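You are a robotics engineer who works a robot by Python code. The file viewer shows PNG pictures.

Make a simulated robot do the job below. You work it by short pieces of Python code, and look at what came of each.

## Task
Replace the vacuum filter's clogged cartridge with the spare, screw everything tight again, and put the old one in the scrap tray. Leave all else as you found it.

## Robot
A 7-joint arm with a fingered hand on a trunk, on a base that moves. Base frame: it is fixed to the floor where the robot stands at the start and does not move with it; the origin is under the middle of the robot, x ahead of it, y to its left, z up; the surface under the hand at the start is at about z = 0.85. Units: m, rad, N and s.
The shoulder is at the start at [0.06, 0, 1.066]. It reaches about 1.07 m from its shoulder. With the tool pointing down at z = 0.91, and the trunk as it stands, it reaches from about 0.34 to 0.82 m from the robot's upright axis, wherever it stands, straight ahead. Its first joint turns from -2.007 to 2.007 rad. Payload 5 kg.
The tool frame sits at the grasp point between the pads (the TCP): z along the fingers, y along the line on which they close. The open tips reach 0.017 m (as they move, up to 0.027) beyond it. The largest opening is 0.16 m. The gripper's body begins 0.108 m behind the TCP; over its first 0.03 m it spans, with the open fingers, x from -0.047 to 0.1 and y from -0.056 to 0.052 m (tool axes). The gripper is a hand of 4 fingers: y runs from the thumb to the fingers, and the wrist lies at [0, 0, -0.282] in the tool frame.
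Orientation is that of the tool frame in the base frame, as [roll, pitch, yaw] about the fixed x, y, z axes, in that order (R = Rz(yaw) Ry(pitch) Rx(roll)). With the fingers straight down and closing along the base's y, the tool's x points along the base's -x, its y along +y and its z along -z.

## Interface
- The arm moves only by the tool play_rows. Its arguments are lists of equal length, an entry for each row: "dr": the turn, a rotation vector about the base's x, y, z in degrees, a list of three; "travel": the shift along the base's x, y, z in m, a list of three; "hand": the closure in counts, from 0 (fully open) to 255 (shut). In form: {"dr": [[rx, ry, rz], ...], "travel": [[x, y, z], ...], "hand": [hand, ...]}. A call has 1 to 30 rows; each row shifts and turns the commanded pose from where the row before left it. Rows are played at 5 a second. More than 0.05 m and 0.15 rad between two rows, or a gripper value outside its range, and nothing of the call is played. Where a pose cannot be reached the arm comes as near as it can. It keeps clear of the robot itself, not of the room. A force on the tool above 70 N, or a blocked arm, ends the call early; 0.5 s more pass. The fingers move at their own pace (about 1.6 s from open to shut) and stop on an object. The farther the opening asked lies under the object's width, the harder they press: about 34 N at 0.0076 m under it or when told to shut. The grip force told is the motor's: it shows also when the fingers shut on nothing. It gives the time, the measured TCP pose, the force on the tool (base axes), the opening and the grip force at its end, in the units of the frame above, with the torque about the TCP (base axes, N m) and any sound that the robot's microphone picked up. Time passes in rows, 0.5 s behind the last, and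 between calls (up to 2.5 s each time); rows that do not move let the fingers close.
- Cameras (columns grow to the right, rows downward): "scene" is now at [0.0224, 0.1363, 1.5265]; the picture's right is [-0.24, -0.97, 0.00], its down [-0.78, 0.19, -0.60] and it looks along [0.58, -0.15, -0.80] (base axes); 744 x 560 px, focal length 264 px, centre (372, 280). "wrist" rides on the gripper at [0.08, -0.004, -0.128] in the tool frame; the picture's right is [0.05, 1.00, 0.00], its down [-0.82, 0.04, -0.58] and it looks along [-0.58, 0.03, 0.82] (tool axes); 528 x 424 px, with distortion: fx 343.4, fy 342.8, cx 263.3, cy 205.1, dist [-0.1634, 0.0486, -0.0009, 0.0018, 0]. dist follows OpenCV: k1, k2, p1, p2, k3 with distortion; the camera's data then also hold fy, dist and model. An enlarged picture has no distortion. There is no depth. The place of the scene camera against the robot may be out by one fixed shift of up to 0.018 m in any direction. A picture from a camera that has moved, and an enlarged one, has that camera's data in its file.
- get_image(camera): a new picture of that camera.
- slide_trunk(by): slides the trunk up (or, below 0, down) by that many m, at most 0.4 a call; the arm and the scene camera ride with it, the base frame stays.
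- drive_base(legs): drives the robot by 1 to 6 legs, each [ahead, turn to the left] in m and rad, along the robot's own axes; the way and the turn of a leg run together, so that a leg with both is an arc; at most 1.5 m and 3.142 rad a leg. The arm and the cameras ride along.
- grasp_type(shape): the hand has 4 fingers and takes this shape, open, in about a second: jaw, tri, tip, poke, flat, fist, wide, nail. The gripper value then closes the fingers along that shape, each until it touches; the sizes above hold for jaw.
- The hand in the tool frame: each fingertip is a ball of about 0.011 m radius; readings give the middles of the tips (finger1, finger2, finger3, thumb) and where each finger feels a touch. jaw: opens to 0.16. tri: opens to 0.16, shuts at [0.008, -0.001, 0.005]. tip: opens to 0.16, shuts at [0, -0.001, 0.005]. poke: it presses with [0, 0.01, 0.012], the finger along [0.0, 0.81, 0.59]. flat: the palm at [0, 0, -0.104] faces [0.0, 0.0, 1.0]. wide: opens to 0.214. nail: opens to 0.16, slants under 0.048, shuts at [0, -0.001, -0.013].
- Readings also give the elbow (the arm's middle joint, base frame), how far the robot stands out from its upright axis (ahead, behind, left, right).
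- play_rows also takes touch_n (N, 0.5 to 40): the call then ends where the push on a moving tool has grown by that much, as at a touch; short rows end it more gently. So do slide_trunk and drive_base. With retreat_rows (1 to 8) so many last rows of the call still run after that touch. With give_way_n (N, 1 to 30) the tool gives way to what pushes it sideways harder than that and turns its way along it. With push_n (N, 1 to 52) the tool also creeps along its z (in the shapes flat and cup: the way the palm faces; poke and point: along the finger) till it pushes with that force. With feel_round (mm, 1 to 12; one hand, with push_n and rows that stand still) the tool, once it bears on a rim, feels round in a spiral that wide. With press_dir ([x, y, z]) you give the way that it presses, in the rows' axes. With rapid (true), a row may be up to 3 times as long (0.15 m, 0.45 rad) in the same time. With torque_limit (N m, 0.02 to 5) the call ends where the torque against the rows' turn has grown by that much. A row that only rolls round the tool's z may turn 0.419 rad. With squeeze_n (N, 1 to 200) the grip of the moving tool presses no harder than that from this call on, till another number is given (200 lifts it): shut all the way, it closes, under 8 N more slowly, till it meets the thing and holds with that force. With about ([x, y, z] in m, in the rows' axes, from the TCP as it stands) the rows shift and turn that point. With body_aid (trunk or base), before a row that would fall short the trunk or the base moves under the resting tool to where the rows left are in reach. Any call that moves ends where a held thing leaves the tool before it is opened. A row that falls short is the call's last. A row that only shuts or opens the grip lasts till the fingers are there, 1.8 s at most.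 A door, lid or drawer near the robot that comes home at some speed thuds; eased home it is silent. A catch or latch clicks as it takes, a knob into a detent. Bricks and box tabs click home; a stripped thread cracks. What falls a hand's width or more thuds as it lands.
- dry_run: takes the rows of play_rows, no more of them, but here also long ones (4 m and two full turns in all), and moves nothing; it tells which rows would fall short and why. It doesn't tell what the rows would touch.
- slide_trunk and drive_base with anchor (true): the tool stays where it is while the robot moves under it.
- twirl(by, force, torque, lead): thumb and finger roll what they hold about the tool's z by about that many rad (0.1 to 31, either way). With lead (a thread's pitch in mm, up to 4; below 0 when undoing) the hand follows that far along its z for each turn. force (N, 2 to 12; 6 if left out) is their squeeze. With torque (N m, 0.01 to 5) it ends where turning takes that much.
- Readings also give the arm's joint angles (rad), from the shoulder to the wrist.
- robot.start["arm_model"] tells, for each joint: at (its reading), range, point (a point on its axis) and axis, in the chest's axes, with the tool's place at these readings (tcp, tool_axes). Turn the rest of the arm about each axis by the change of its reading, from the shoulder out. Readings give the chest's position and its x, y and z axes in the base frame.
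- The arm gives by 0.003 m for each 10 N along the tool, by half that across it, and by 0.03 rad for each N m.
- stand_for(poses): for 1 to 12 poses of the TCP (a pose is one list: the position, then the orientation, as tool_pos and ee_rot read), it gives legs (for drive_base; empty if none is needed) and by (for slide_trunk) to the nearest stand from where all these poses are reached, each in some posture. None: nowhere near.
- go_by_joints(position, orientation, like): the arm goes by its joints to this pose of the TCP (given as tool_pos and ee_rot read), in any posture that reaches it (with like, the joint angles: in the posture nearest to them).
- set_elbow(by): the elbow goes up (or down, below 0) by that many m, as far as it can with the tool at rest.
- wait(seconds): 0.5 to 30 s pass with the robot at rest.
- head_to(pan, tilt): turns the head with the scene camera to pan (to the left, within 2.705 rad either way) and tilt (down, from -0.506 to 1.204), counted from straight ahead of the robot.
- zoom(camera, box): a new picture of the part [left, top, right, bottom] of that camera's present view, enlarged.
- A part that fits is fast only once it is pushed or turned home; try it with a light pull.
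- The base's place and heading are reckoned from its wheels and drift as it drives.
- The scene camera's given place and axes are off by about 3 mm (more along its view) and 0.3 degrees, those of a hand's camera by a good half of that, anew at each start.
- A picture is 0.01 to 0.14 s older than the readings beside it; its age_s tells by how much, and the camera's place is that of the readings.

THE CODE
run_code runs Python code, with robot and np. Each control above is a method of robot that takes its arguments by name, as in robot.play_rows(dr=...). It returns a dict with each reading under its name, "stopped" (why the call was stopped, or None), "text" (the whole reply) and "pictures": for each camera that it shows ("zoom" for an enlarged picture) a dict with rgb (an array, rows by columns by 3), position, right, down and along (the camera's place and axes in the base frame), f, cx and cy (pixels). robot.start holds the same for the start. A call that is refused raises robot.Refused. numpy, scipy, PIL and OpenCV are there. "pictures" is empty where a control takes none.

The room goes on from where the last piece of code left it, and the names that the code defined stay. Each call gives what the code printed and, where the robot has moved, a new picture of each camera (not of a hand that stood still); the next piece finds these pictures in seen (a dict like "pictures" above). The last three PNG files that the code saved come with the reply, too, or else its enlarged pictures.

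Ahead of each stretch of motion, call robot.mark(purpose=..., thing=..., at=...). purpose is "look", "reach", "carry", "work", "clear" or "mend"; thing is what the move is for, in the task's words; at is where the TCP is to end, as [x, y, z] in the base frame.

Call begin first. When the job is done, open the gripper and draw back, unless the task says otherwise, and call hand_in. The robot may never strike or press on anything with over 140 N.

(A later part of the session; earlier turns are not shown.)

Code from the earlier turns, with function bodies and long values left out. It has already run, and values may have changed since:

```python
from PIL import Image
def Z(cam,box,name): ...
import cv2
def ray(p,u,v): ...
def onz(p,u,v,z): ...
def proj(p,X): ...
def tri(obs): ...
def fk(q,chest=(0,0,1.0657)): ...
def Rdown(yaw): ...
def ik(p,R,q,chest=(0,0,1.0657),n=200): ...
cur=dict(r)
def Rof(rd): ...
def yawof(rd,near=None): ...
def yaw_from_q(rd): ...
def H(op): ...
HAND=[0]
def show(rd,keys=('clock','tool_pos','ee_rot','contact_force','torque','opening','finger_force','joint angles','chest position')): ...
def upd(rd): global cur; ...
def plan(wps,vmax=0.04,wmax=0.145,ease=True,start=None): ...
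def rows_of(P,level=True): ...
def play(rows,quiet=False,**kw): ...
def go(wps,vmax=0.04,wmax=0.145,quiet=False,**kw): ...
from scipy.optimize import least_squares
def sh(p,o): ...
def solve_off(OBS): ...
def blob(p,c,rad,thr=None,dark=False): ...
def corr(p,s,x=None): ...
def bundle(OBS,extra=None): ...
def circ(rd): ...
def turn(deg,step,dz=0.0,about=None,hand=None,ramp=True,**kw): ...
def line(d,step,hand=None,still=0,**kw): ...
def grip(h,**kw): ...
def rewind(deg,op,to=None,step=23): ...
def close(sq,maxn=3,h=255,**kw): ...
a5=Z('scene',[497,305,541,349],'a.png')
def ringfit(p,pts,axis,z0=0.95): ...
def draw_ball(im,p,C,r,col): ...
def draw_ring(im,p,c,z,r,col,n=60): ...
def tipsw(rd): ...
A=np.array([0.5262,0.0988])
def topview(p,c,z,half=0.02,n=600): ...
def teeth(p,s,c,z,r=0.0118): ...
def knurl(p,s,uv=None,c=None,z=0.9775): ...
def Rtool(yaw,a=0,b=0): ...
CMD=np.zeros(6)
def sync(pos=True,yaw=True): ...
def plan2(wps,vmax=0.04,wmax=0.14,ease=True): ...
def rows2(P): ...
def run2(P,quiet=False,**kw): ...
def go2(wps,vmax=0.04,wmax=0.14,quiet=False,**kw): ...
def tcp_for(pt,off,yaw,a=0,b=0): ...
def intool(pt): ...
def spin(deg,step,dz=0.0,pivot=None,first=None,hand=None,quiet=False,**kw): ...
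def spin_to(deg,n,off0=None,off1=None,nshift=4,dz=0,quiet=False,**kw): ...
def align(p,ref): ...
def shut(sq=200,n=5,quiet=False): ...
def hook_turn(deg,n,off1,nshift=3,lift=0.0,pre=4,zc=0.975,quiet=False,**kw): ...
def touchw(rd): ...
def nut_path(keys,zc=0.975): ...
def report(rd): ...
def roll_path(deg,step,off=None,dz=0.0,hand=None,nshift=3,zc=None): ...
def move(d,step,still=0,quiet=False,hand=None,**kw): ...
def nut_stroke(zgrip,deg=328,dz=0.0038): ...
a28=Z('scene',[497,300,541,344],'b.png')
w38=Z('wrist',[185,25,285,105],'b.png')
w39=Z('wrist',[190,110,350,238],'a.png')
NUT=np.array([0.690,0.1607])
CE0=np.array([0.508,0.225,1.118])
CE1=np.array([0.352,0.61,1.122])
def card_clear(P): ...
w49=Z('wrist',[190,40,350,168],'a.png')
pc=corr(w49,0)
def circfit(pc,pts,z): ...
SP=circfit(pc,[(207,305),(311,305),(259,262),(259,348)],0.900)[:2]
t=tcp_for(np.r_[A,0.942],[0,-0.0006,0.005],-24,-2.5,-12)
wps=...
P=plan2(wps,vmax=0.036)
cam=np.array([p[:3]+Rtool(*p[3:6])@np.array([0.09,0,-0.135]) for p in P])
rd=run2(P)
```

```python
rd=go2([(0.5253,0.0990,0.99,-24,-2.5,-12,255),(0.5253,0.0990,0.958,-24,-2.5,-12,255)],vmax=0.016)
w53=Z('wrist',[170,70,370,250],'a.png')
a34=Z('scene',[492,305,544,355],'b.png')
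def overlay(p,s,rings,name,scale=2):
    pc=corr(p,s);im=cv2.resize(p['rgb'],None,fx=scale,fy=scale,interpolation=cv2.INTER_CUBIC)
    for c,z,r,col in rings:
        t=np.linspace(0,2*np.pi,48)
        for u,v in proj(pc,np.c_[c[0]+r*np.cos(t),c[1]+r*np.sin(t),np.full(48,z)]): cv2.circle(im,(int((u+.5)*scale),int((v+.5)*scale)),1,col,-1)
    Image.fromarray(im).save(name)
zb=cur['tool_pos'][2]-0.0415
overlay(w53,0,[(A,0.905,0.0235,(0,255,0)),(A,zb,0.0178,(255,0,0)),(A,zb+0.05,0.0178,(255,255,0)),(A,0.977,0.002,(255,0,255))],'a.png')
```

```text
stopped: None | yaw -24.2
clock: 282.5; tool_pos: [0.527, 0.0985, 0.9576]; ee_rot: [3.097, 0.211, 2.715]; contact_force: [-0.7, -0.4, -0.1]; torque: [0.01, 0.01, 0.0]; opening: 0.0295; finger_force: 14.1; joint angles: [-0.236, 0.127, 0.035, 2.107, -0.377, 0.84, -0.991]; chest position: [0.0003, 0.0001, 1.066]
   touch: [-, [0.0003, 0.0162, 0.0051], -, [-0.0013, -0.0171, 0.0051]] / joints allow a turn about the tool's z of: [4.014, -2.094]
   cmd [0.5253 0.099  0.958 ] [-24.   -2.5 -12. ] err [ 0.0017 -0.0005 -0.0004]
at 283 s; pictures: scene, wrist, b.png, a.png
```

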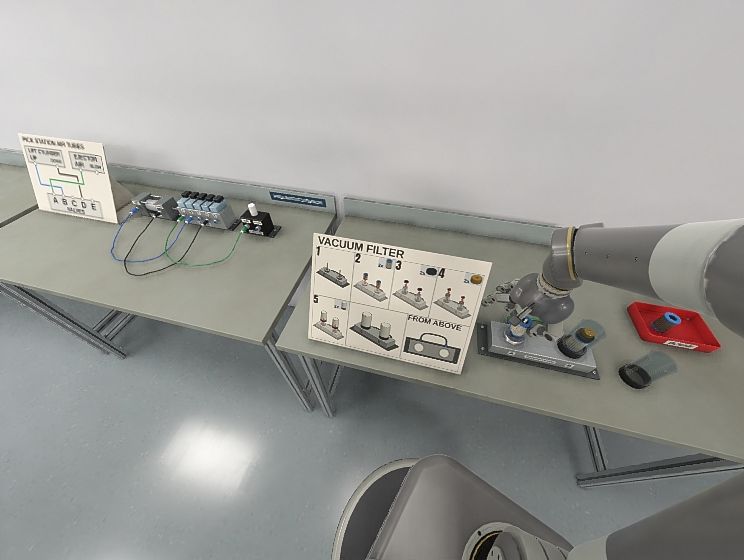

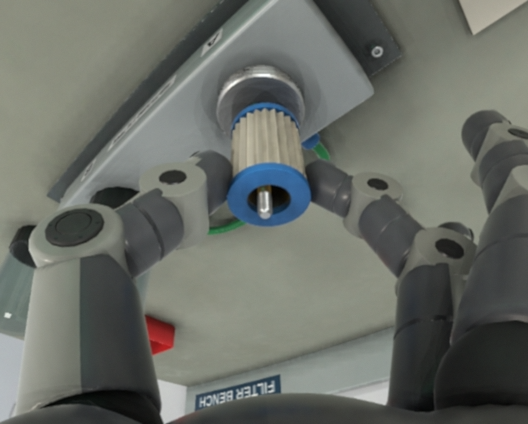

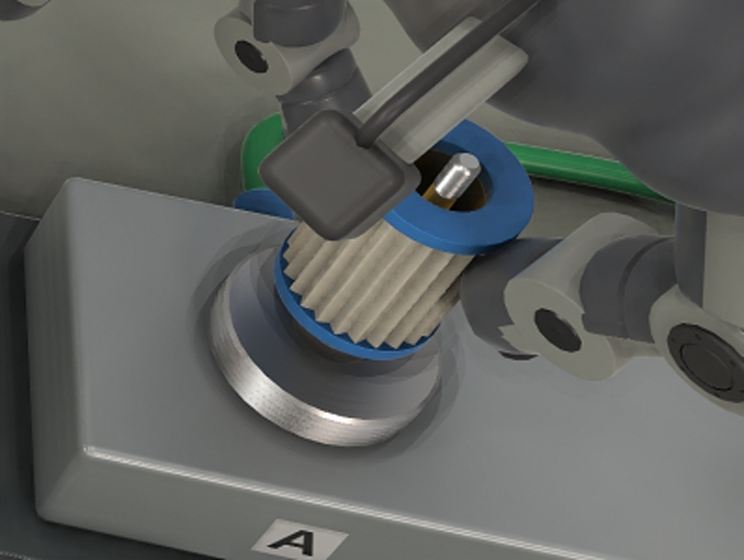

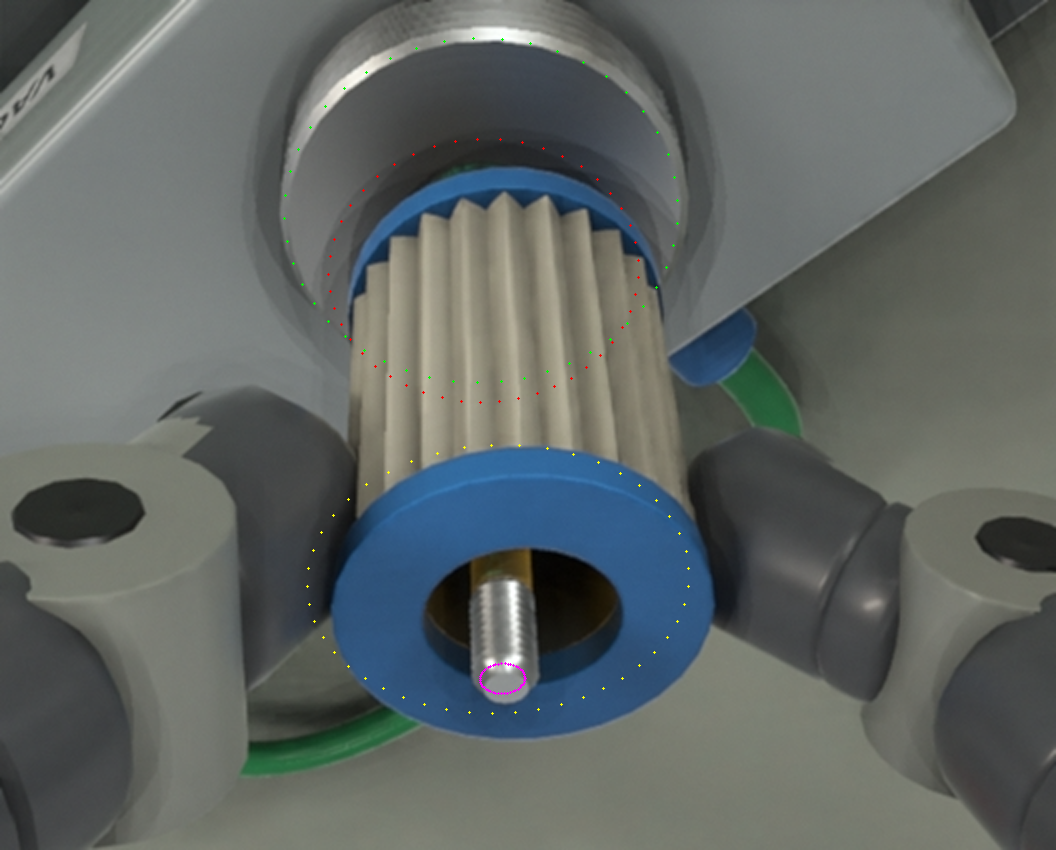

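```python
rd=move([-0.0035,-0.0006,-0.002],0.003,quiet=True);print(rd['tool_pos'])
w54=Z('wrist',[170,70,370,250],'a.png')
zb=cur['tool_pos'][2]-0.0415
overlay(w54,0,[(A,0.905,0.0235,(0,255,0)),(A,zb,0.0178,(255,0,0)),(A,zb+0.05,0.0178,(255,255,0)),(A,0.977,0.002,(255,0,255))],'a.png')
rd=move([0,0,-0.014],0.002,touch_n=3.5)
w55=Z('wrist',[170,90,370,250],'b.png')
a35=Z('scene',[497,305,541,349],'c.png')
```

```text
[0.5218, 0.099, 0.957]
stopped: stopped in row 7: the force on the tool changed by as much as was asked; the commanded pose now lies on the row's line, as far along as the tool got | yaw -24.2
clock: 285.2; tool_pos: [0.5232, 0.0979, 0.9464]; ee_rot: [3.097, 0.213, 2.715]; contact_force: [0.6, 0.7, 1.6]; torque: [0.01, -0.01, -0.02]; opening: 0.0294; finger_force: 14.0; joint angles: [-0.236, 0.136, 0.035, 2.133, -0.372, 0.798, -0.97]; chest position: [0.0002, 0.0001, 1.0659]
   touch: [-, [0.0002, 0.0176, 0.0045], -, [-0.001, -0.0171, 0.0052]] / joints allow a turn about the tool's z of: [4.014, -2.094] / stopped in row 7: the force on the tool changed by as much as was asked; the commanded pose now lies on the row's line, as far along as the tool got
   cmd [0.5218 0.0984 0.9464] [-24.   -2.5 -12. ] err [ 0.0014 -0.0005  0.    ]
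at 285 s; pictures: scene, wrist, a.png, b.png, c.png
```

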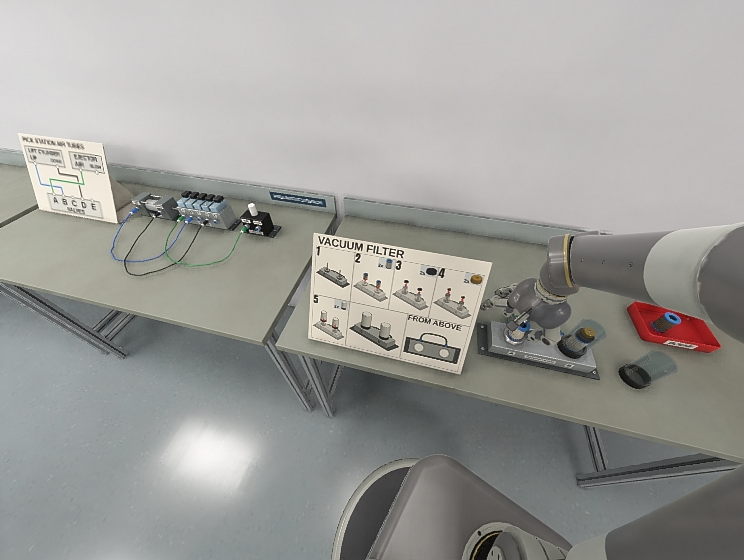

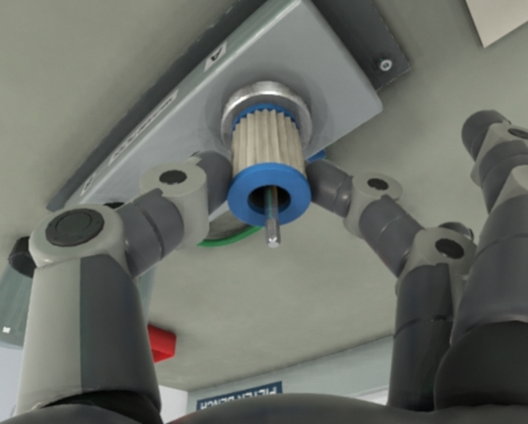

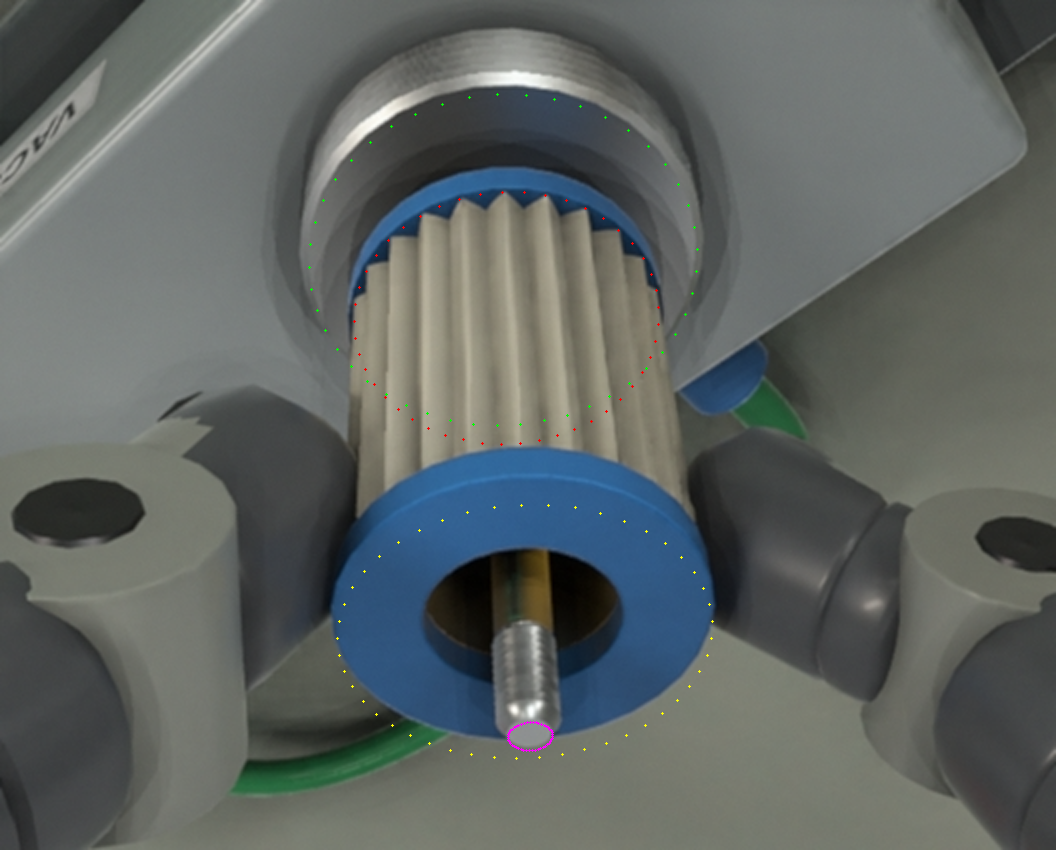

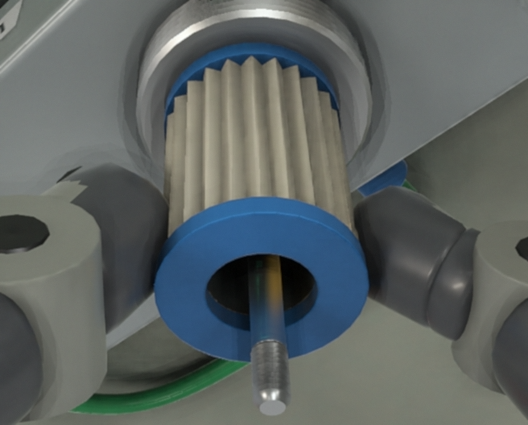

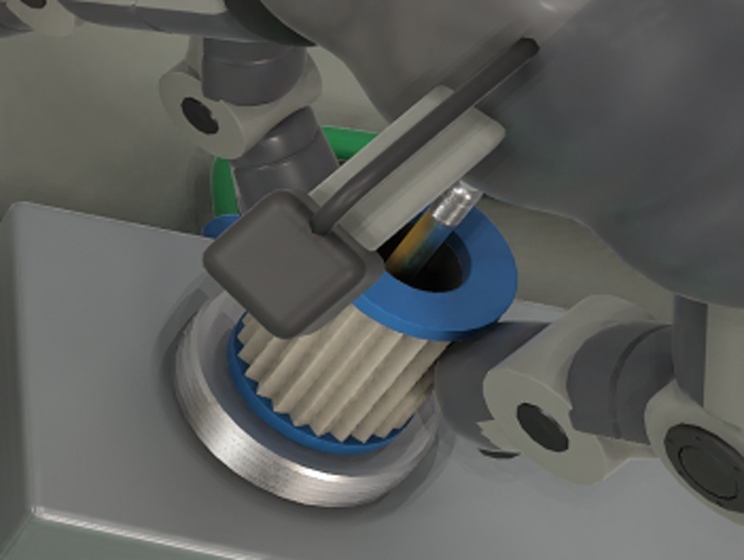

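```python
robot.mark(purpose='clear',thing='spare cartridge',at=[0.524,0.099,1.0])
rd=grip(H(0.054),quiet=True)
robot.mark(purpose='reach',thing='black disc of filter A',at=[0.691,0.1605,0.874])
rd=go2([(0.524,0.099,0.985,-24,-2.5,-11,H(0.056)),(0.55,0.108,1.006,-25,-2.5,-9,H(0.056)),(0.66,0.15,0.965,-29,-2.5,-2,H(0.056)),(0.6905,0.1608,0.91,-30,-2.5,0,H(0.054)),(0.6908,0.1608,0.874,-30,-2.5,0,H(0.052))],vmax=0.03)
w56=Z('wrist',[190,110,350,238],'a.png')
a36=Z('scene',[497,305,541,349],'b.png')
```

```text
stopped: None | yaw -30.1
clock: 289.6; tool_pos: [0.6906, 0.1603, 0.8759]; ee_rot: [3.099, -0.001, 2.616]; contact_force: [0.4, -0.5, -0.7]; torque: [0.03, 0.0, 0.0]; opening: 0.0534; finger_force: 0.0; joint angles: [-0.197, 0.726, 0.058, 1.396, -0.328, 1.162, -1.117]; chest position: [0.0001, 0.0, 1.066]
   joints allow a turn about the tool's z of: [5.585, -2.094]
   cmd [0.6908 0.1608 0.874 ] [-30.   -2.5   0. ] err [-0.0002 -0.0005  0.0019]
at 290 s; pictures: scene, wrist, a.png, b.png
```

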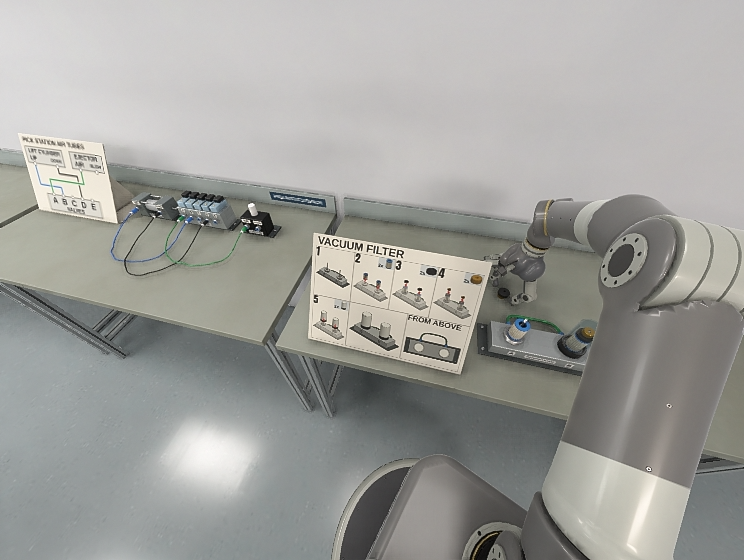

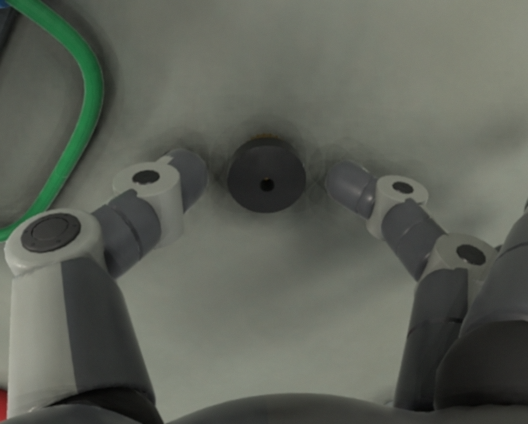

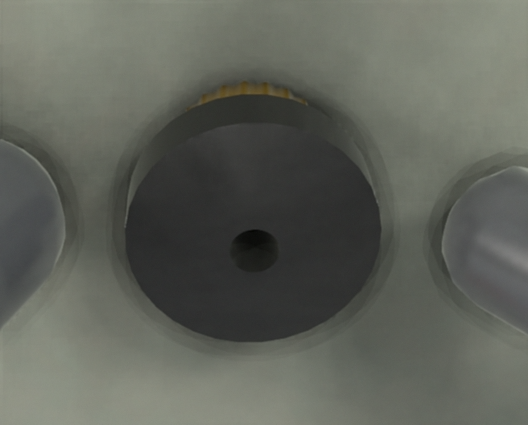

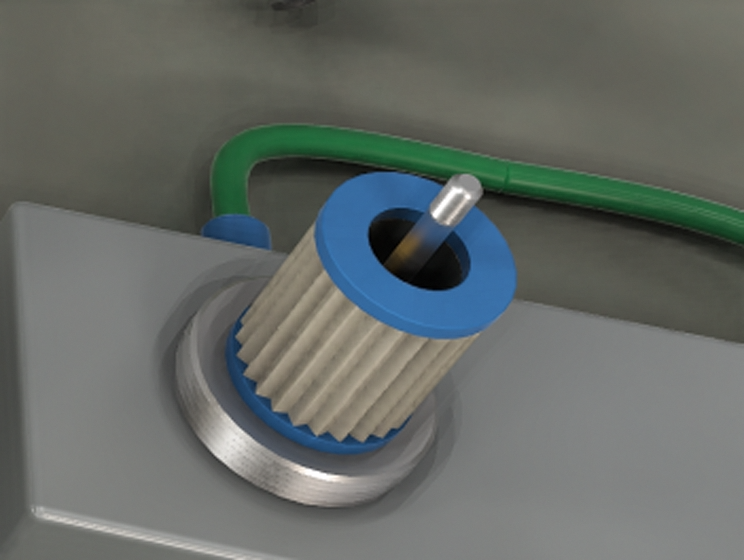

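```python
rd=move([0.0005,0.0003,-0.0015],0.003,quiet=True);print(rd['tool_pos'])
rd=shut(9,n=4);print(np.array(tipsw(rd))[:,2])
w57=Z('wrist',[190,110,350,238],'c.png');DISCG=dict(cur)
robot.mark(purpose='carry',thing='black disc of filter A',at=[0.526,0.099,0.967])
if rd['opening']>0.027:
    rd=go2([(CMD[0]-0.001,CMD[1],0.905,-30,-2.5,0,255),(0.63,0.138,0.99,-30,-2.5,0,255),(0.548,0.107,1.007,-30,-2.5,0,255),(0.5265,0.0997,0.997,-30,-2.5,0,255)],vmax=0.028)
    w58=Z('wrist',[190,90,350,238],'a.png')
    a37=Z('scene',[497,295,541,339],'b.png')
```

```text
[0.691, 0.1607, 0.8739]
stopped: None | yaw -30.1
clock: 292.3; tool_pos: [0.691, 0.1607, 0.8739]; ee_rot: [3.099, 0.001, 2.616]; contact_force: [0.3, 0.2, -0.1]; torque: [-0.04, -0.01, -0.01]; opening: 0.0308; finger_force: 9.2; joint angles: [-0.197, 0.728, 0.058, 1.398, -0.326, 1.157, -1.114]; chest position: [0.0002, 0.0001, 1.066]
   mean force: [0.04, 0.19, 0.07] / touch: [-, [-0.001, 0.0164, 0.0051], -, [0.0011, -0.0178, 0.0046]] / joints allow a turn about the tool's z of: [5.585, -2.094]
[[0.0296, 0.1035, -0.0001], [0.0001, 0.0254, 0.0059], [-0.0302, 0.1037, 0.0014], [-0.0011, -0.0271, 0.0039]]
[0.8784 0.8691 0.8769 0.8689]
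stopped: None | yaw -30.2
clock: 295.0; tool_pos: [0.5255, 0.0989, 0.9969]; ee_rot: [3.099, 0.003, 2.615]; contact_force: [-0.6, 0.2, -0.1]; torque: [0.02, 0.01, 0.03]; opening: 0.0304; finger_force: 8.8; joint angles: [-0.133, 0.176, 0.065, 1.916, -0.305, 1.197, -1.189]; chest position: [0.0002, 0.0001, 1.066]
   touch: [-, [-0.0003, 0.0157, 0.0046], -, [0.0001, -0.0171, 0.0047]] / joints allow a turn about the tool's z of: [4.363, -1.92]
   cmd [0.5265 0.0997 0.997 ] [-30.   -2.5   0. ] err [-0.001  -0.0008 -0.0001]
at 295 s; pictures: scene, wrist, c.png, a.png, b.png
```

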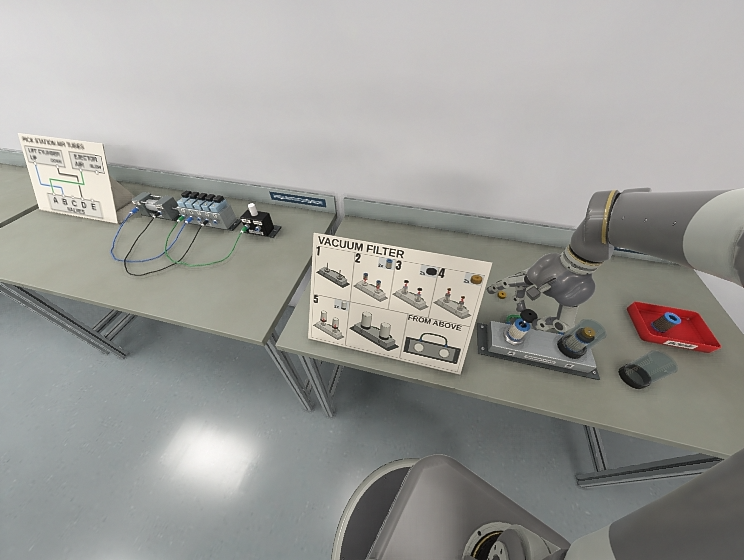

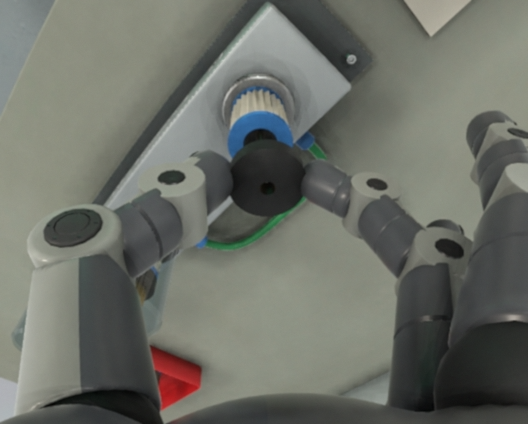

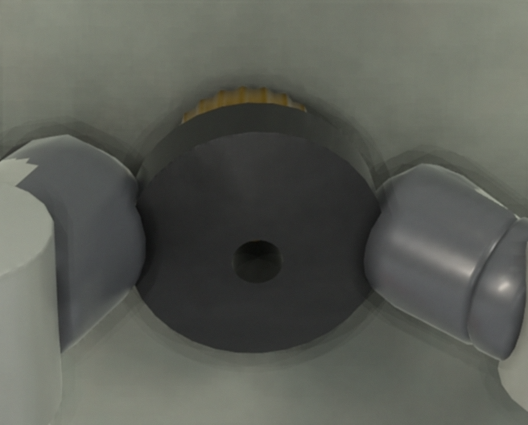

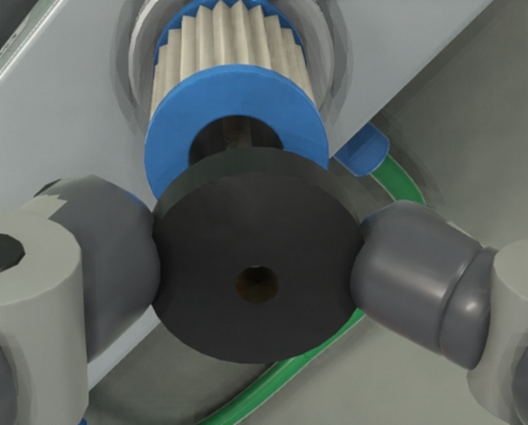

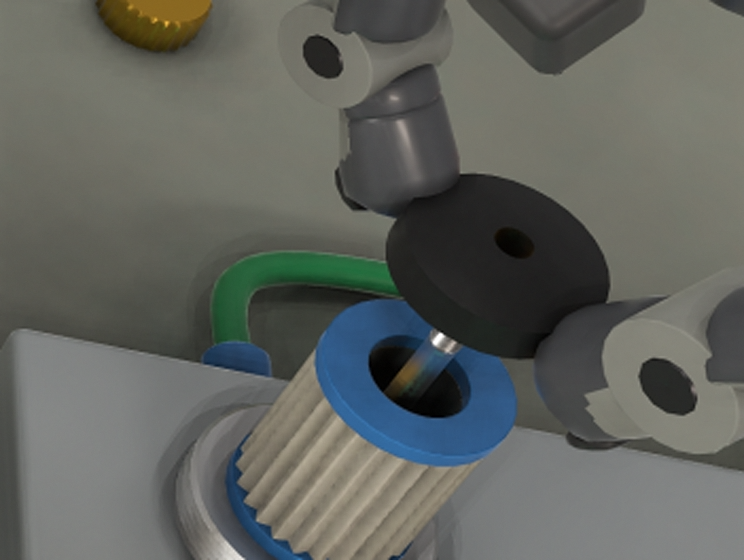

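```python
pw=corr(w58,0);ps=corr(a37,1)
zt=cur['tool_pos'][2]-0.0044
print('wrist',onz(pw,256.5,284.5,zt),'scene',onz(ps,514.5,243,zt),'A',A)
print('ref first grip: wrist',onz(corr(w39,0),247,255,0.9627),'rod tip',onz(corr(w39,0),247,297,0.977),' scene rod tip',onz(corr(a36,1),466.5,185,0.977))
print(proj(pw,np.r_[A,0.955]),circfit(pw,[(145,160),(328,157),(235,65),(170,98),(303,98)],0.955))
overlay(w58,0,[(A,0.9555,0.0178,(0,255,0)),(A,zt,0.0178,(255,255,0)),(A,zt,0.0035,(255,0,255))],'a.png')
overlay(a37,1,[(A,0.9555,0.0178,(0,255,0)),(A,zt,0.0178,(255,255,0)),(A,zt,0.0035,(255,0,255))],'b.png',scale=1)
```

```text
wrist [0.5291 0.0988 0.9925] scene [0.5329 0.0985 0.9925] A [0.5262 0.0988]
ref first grip: wrist [0.53   0.0984 0.9627] rod tip [0.5273 0.099  0.977 ]  scene rod tip [0.526  0.0989 0.977 ]
[[240.1557 168.6007]] [0.5236 0.0993 0.0175]
at 295 s; pictures: a.png, b.png
```

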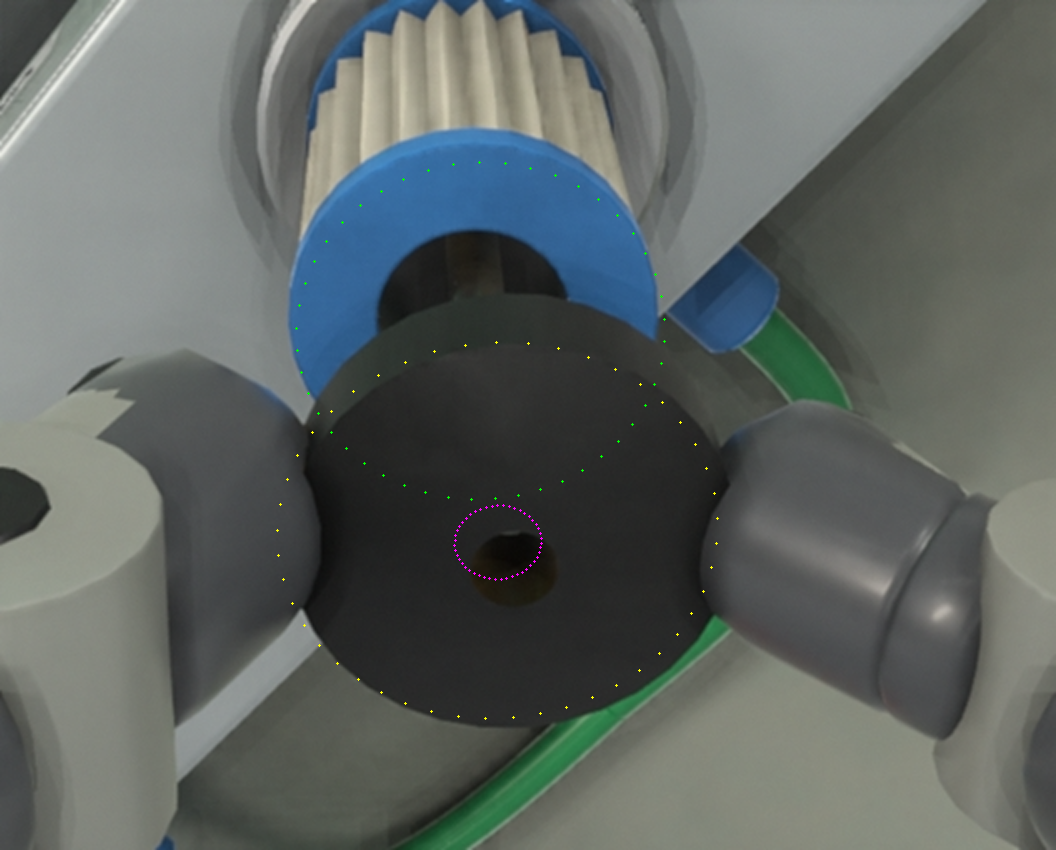

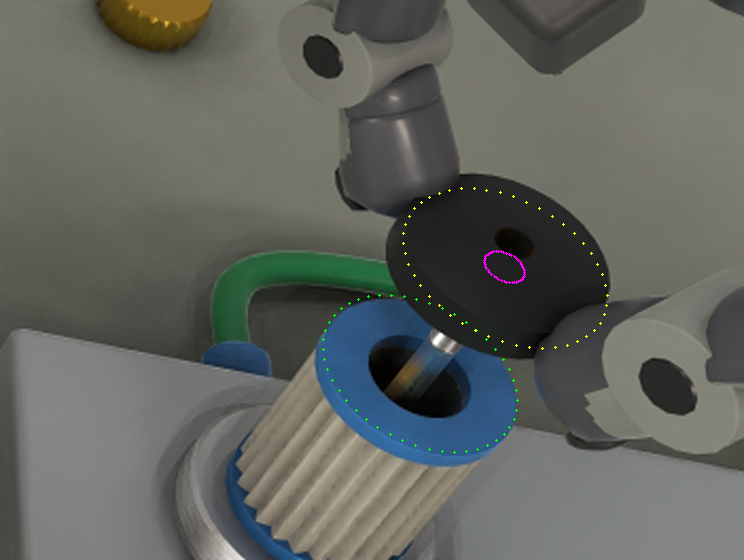

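```python
def z_on_axis(p,u,v,c):
    o,d=ray(p,u,v);t=((np.array(c)-o[:2])@d[:2])/(d[:2]@d[:2]);X=o+t*d;return X
Image.fromarray(a28['rgb'][200:330,390:520]).resize((780,780),Image.LANCZOS).point(lambda v:min(255,int(v*2.2))).save('a.png')
print(z_on_axis(corr(a28,1),444,273,[0.526,0.0989]))
print('w38 hole',onz(corr(w38,0),235,251,0.966),'rod tip',onz(corr(w38,0),219,277,0.977))
for zz in (0.9955,0.9965,0.9975): print(zz,onz(pw,256.5,284.5,zz),onz(ps,514.5,243,zz))
```

```text
[0.5261 0.0994 0.9679]
w38 hole [0.5262 0.0982 0.966 ] rod tip [0.5259 0.0974 0.977 ]
0.9955 [0.5273 0.0995 0.9955] [0.53   0.0991 0.9955]
0.9965 [0.5267 0.0997 0.9965] [0.529  0.0994 0.9965]
0.9975 [0.5262 0.1    0.9975] [0.5281 0.0996 0.9975]
at 295 s; pictures: a.png
```

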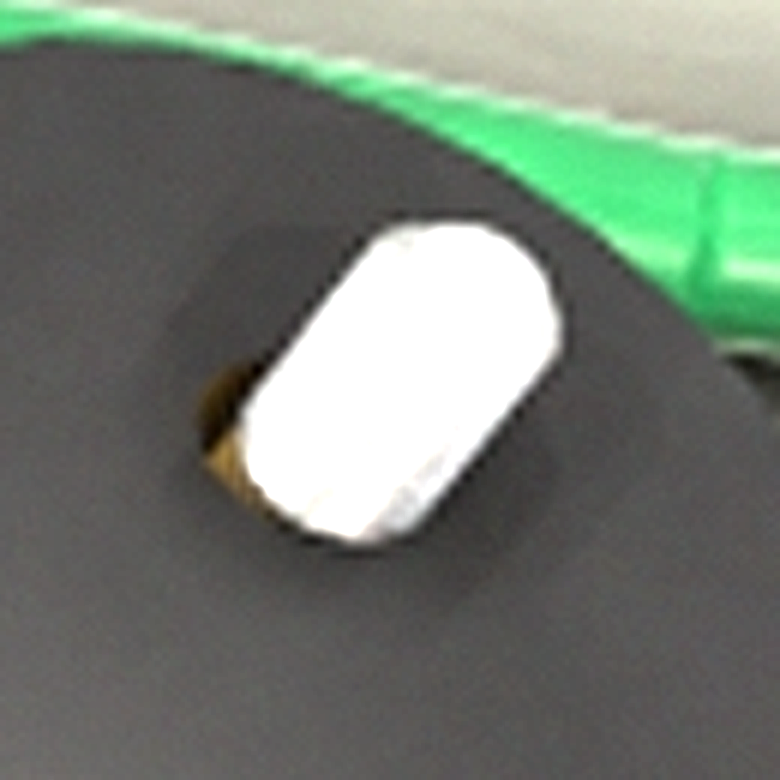

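```python
robot.mark(purpose='carry',thing='black disc of filter A',at=[0.5245,0.098,0.967])
rd=move([-0.0015,-0.001,-0.004],0.002,quiet=True); show(rd)
rd=move([-0.0005,0,-0.012],0.002,touch_n=2.0)
p=Z('scene',[497,295,551,349],'z1.png')
```

```text
stopped: None | yaw -30.1
clock: 295.8; tool_pos: [0.5253, 0.0984, 0.9936]; ee_rot: [3.099, 0.002, 2.616]; contact_force: [-1.2, 0.6, 0.3]; torque: [0.02, 0.01, -0.01]; opening: 0.0304; finger_force: 8.4; joint angles: [-0.131, 0.18, 0.065, 1.92, -0.304, 1.189, -1.189]; chest position: [0.0002, 0.0001, 1.066]
   touch: [-, [-0.001, 0.0164, 0.0048], -, [0.0008, -0.0168, 0.0043]] / joints allow a turn about the tool's z of: [4.363, -1.92]
stopped: None | yaw -30.1
clock: 297.6; tool_pos: [0.5247, 0.0978, 0.982]; ee_rot: [3.099, 0.002, 2.616]; contact_force: [0.0, -0.5, -0.2]; torque: [0.01, 0.0, 0.01]; opening: 0.0304; finger_force: 8.6; joint angles: [-0.133, 0.19, 0.065, 1.941, -0.291, 1.154, -1.176]; chest position: [0.0002, 0.0, 1.066]
   touch: [-, [-0.001, 0.0168, 0.0051], -, [0.0004, -0.0172, 0.0046]] / joints allow a turn about the tool's z of: [4.363, -1.92]
   cmd [0.5245 0.0987 0.981 ] [-30.   -2.5   0. ] err [ 0.0002 -0.0009  0.001 ]
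at 298 s; pictures: scene, wrist, z1.png
```

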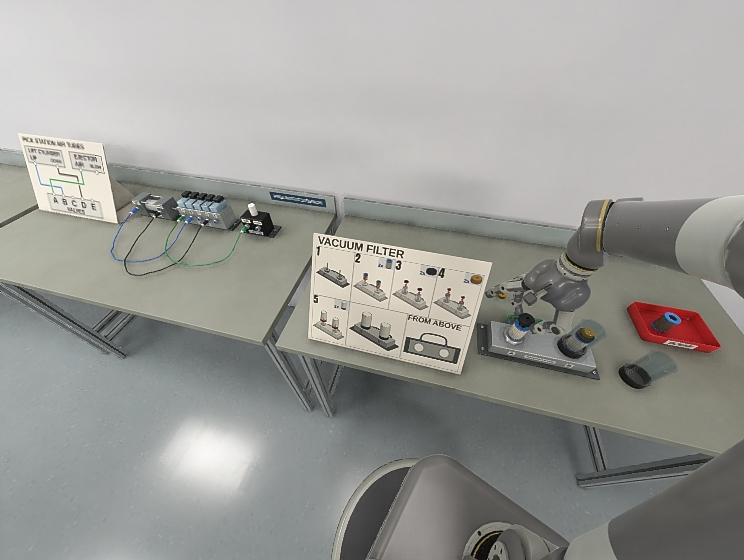

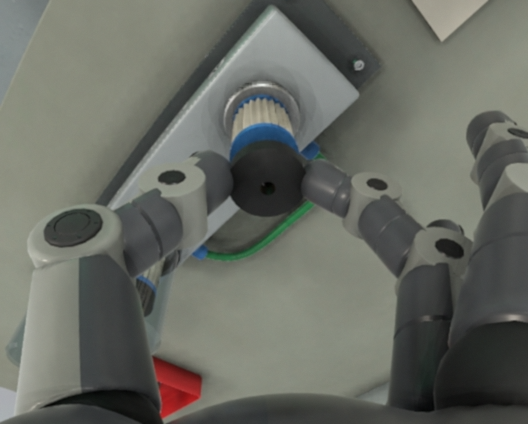

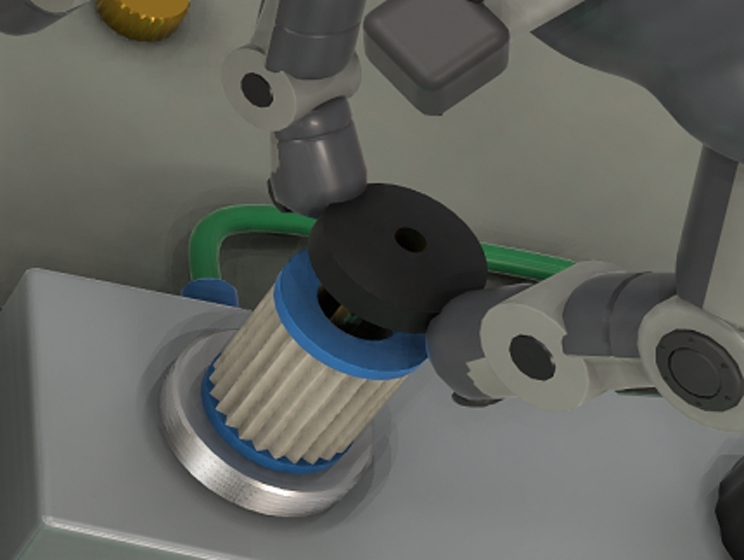

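```python
rd=move([0,0,-0.018],0.003,touch_n=2.0)
p=Z('scene',[497,295,551,349],'z1.png')
```

```text
stopped: stopped in row 6: the force on the tool changed by as much as was asked; the commanded pose now lies on the row's line, as far along as the tool got | yaw -30.1
clock: 299.6; tool_pos: [0.5239, 0.0995, 0.9657]; ee_rot: [3.099, 0.002, 2.616]; contact_force: [1.4, 0.6, 1.6]; torque: [-0.01, -0.01, 0.0]; opening: 0.0302; finger_force: 8.6; joint angles: [-0.133, 0.211, 0.066, 1.962, -0.278, 1.101, -1.159]; chest position: [0.0002, 0.0001, 1.066]
   touch: [-, [-0.0015, 0.0171, 0.0046], -, [0.0013, -0.0166, 0.0038]] / joints allow a turn about the tool's z of: [4.363, -1.92] / stopped in row 6: the force on the tool changed by as much as was asked; the commanded pose now lies on the row's line, as far along as the tool got
   cmd [0.5245 0.0987 0.9657] [-30.   -2.5   0. ] err [-0.0006  0.0008 -0.    ]
at 300 s; pictures: scene, wrist, z1.png
```

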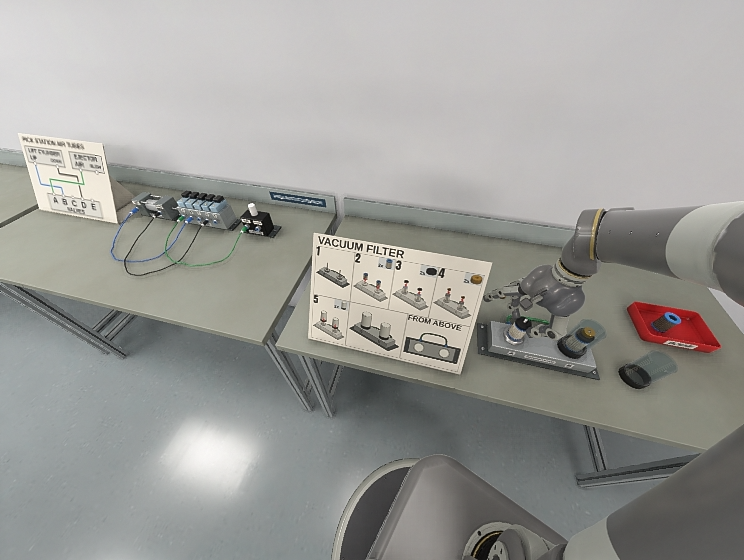

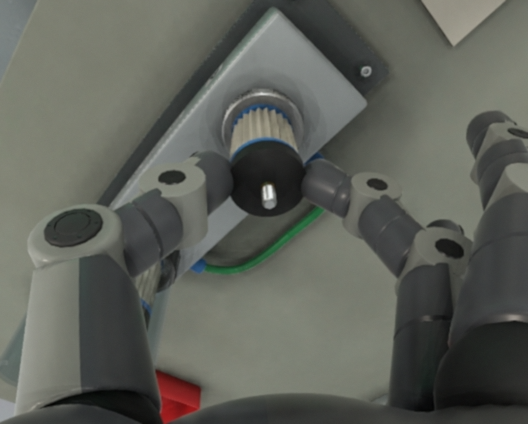

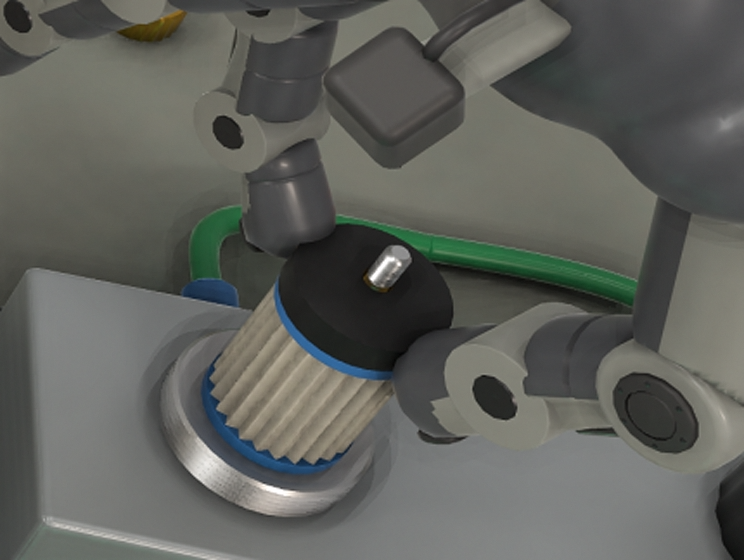

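```python
robot.mark(purpose='clear',thing='black disc of filter A',at=[0.62,0.125,1.02])
rd=grip(H(0.054),quiet=True); show(rd)
rd=go2([(0.5245,0.0987,1.0,-30,-2.5,0,H(0.056)),(0.56,0.105,1.025,-25,-1,0,H(0.09)),(0.635,0.13,1.01,-5,0,0,H(0.13))],vmax=0.035)
rd=robot.grasp_type(shape='jaw');upd(rd);HAND[0]=0;show(rd)
p=Z('scene',[497,305,541,349],'z1.png')
pw=robot.get_image(camera='wrist')['pictures']['wrist']
```

```text
stopped: None | yaw -30.1
clock: 301.1; tool_pos: [0.5238, 0.0995, 0.9655]; ee_rot: [3.099, 0.002, 2.616]; contact_force: [-0.1, -0.7, 0.3]; torque: [-0.05, -0.02, -0.03]; opening: 0.0532; finger_force: 0.1; joint angles: [-0.133, 0.211, 0.066, 1.962, -0.276, 1.101, -1.159]; chest position: [0.0002, 0.0001, 1.066]
   mean force: [0.23, -0.16, 0.42] / joints allow a turn about the tool's z of: [4.363, -1.92]
stopped: None | yaw -5.0
clock: 303.2; tool_pos: [0.6359, 0.1284, 1.01]; ee_rot: [3.14, -0.004, 3.055]; contact_force: [-0.2, -0.1, 0.0]; torque: [-0.03, -0.01, 0.04]; opening: 0.126; finger_force: 0.0; joint angles: [-0.124, 0.468, 0.131, 1.47, -0.471, 1.433, -1.634]; chest position: [0.0003, 0.0002, 1.066]
   joints allow a turn about the tool's z of: [6.283, -1.571]
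   cmd [0.635 0.13  1.01 ] [-5. -0.  0.] err [ 0.0009 -0.0016  0.    ]
stopped: None | yaw -5.1
clock: 304.1; tool_pos: [0.6362, 0.1283, 1.0098]; ee_rot: [3.14, -0.002, 3.053]; contact_force: [-0.4, -0.5, -0.4]; torque: [0.02, -0.01, -0.03]; opening: 0.1601; finger_force: 0.0; joint angles: [-0.124, 0.468, 0.131, 1.471, -0.469, 1.429, -1.632]; chest position: [0.0002, 0.0001, 1.066]
at 304 s; pictures: scene, wrist, z1.png
```

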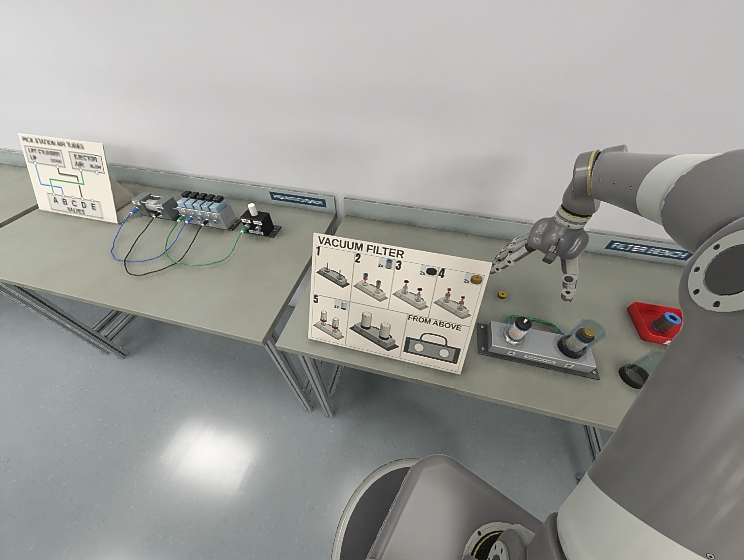

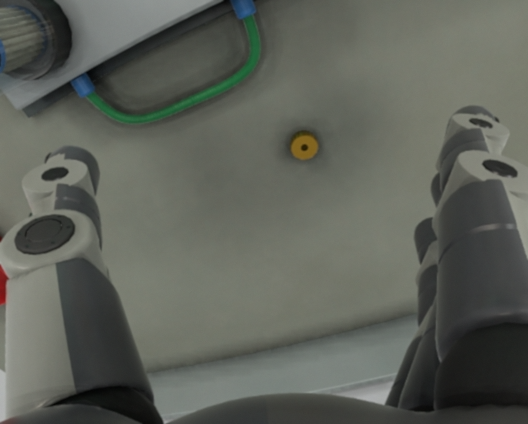

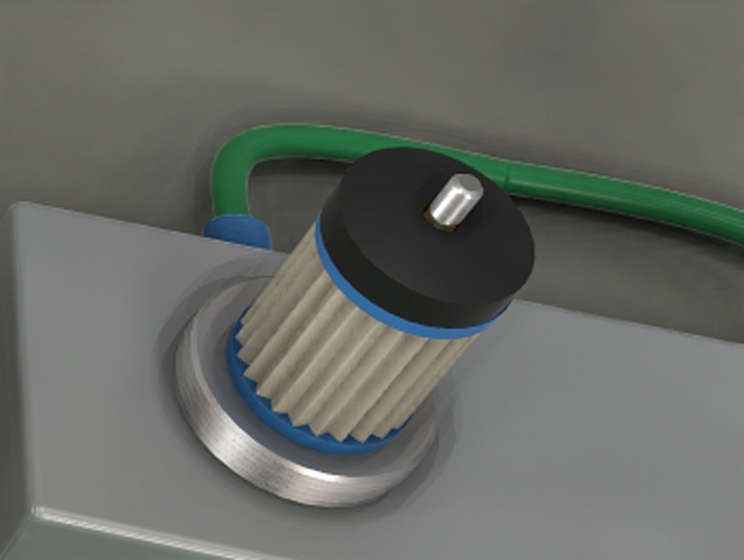

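```python
pw=Z('wrist',[275,120,335,168],'z1.png')
ps=Z('scene',[487,283,519,307],'z2.png')
overlay(pw,0,[(NUT,0.863,0.012,(255,0,0)),(NUT,0.863,0.0033,(255,0,0)),(NUT,0.851,0.012,(0,0,255))],'z1.png',scale=1.5)
overlay(ps,1,[(NUT,0.863,0.012,(255,0,0)),(NUT,0.863,0.0033,(255,0,0)),(NUT,0.851,0.012,(0,0,255))],'z2.png',scale=1)
Image.fromarray(a5['rgb']).save('z3.png')
```

```text
at 304 s; pictures: z1.png, z2.png, z3.png
```

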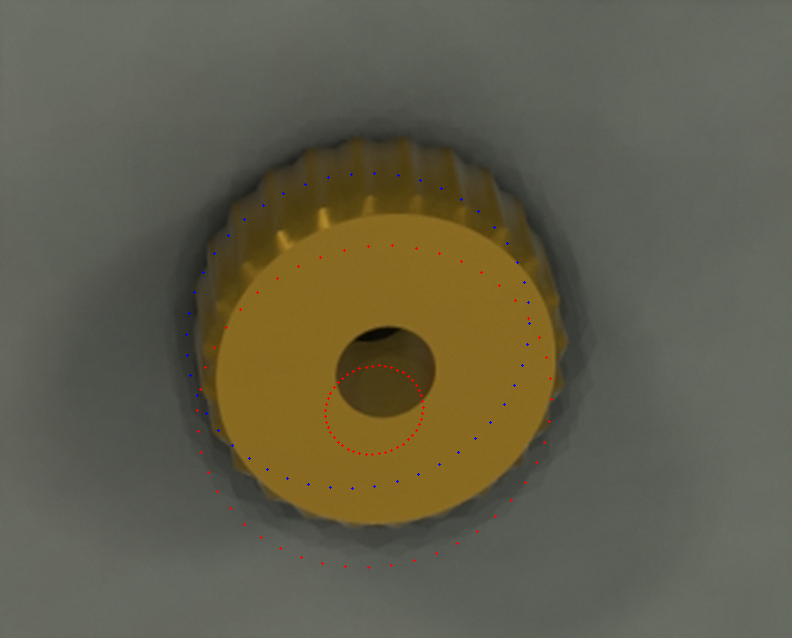

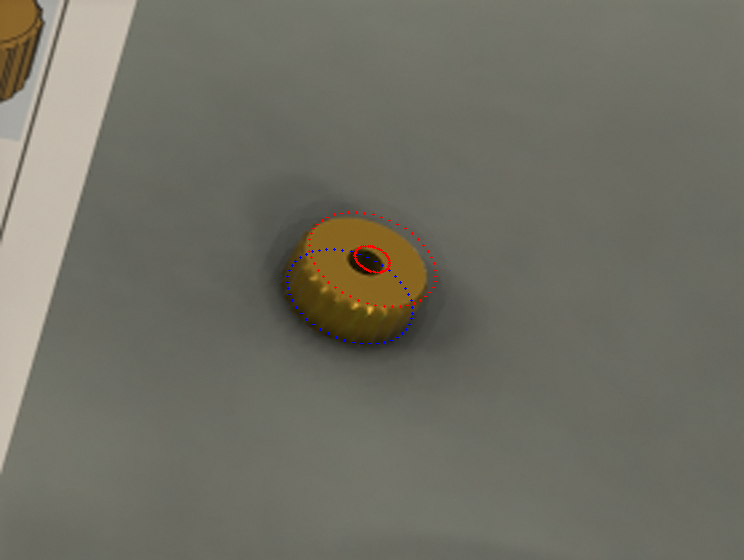

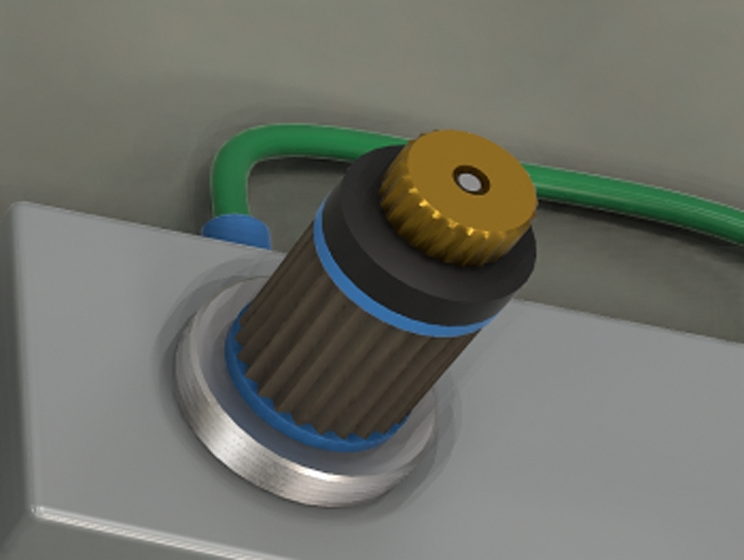

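```python
obs=[(corr(pw,0),385.5/1.5,372/1.5),(corr(ps,1),365.5,261.5)]
print(tri(obs))
for z in (0.861,0.862,0.863):
    print(z,[onz(p,u,v,z) for p,u,v in obs])
```

```text
(array([0.6864, 0.1615, 0.865 ]), [0.0002786948785573374, 0.0002786948785574325])
0.861 [array([0.6882, 0.1617, 0.861 ]), array([0.6906, 0.1614, 0.861 ])]
0.862 [array([0.6877, 0.1616, 0.862 ]), array([0.6896, 0.1615, 0.862 ])]
0.863 [array([0.6872, 0.1614, 0.863 ]), array([0.6886, 0.1616, 0.863 ])]
at 304 s; pictures: none, as the robot has not moved
```

```python
NUT=np.array([0.6876,0.1615])
robot.mark(purpose='reach',thing='brass nut of filter A',at=[0.6876,0.1615,0.87])
rd=go2([(0.675,0.155,0.945,33,-1.5,0,H(0.07)),(0.6868,0.1625,0.888,48,-2.5,0,H(0.044))],vmax=0.03)
pw=Z('wrist',[203,170,333,274],'z1.png')
overlay(pw,0,[(NUT,0.863,0.012,(255,0,0)),(NUT,0.863,0.0033,(255,0,0)),(NUT,0.851,0.012,(0,0,255))],'z1.png',scale=1.5)
print(rd['fingertips'],tipsw(rd))
```

```text
stopped: None | yaw 48.2
clock: 306.4; tool_pos: [0.6868, 0.1619, 0.8866]; ee_rot: [3.092, -0.001, -2.301]; contact_force: [-0.1, 0.5, 0.5]; torque: [0.02, 0.02, -0.01]; opening: 0.0496; finger_force: 5.2; joint angles: [-0.044, 0.766, 0.311, 1.328, -0.559, 1.302, -2.41]; chest position: [0.0001, 0.0002, 1.066]
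   joints allow a turn about the tool's z of: [6.283, -0.698]
   cmd [0.6868 0.1625 0.888 ] [48.  -2.5  0. ] err [ 0.     -0.0006 -0.0014]
[[0.0295, 0.0333, 0.0058], [0.0001, 0.034, 0.0073], [-0.029, 0.0329, 0.0056], [-0.0002, -0.0398, 0.0038]] [array([0.6421, 0.1623, 0.8825]), array([0.6612, 0.1847, 0.881 ]), array([0.6815, 0.2056, 0.8826]), array([0.7164, 0.1357, 0.8808])]
at 306 s; pictures: scene, wrist, z1.png
```

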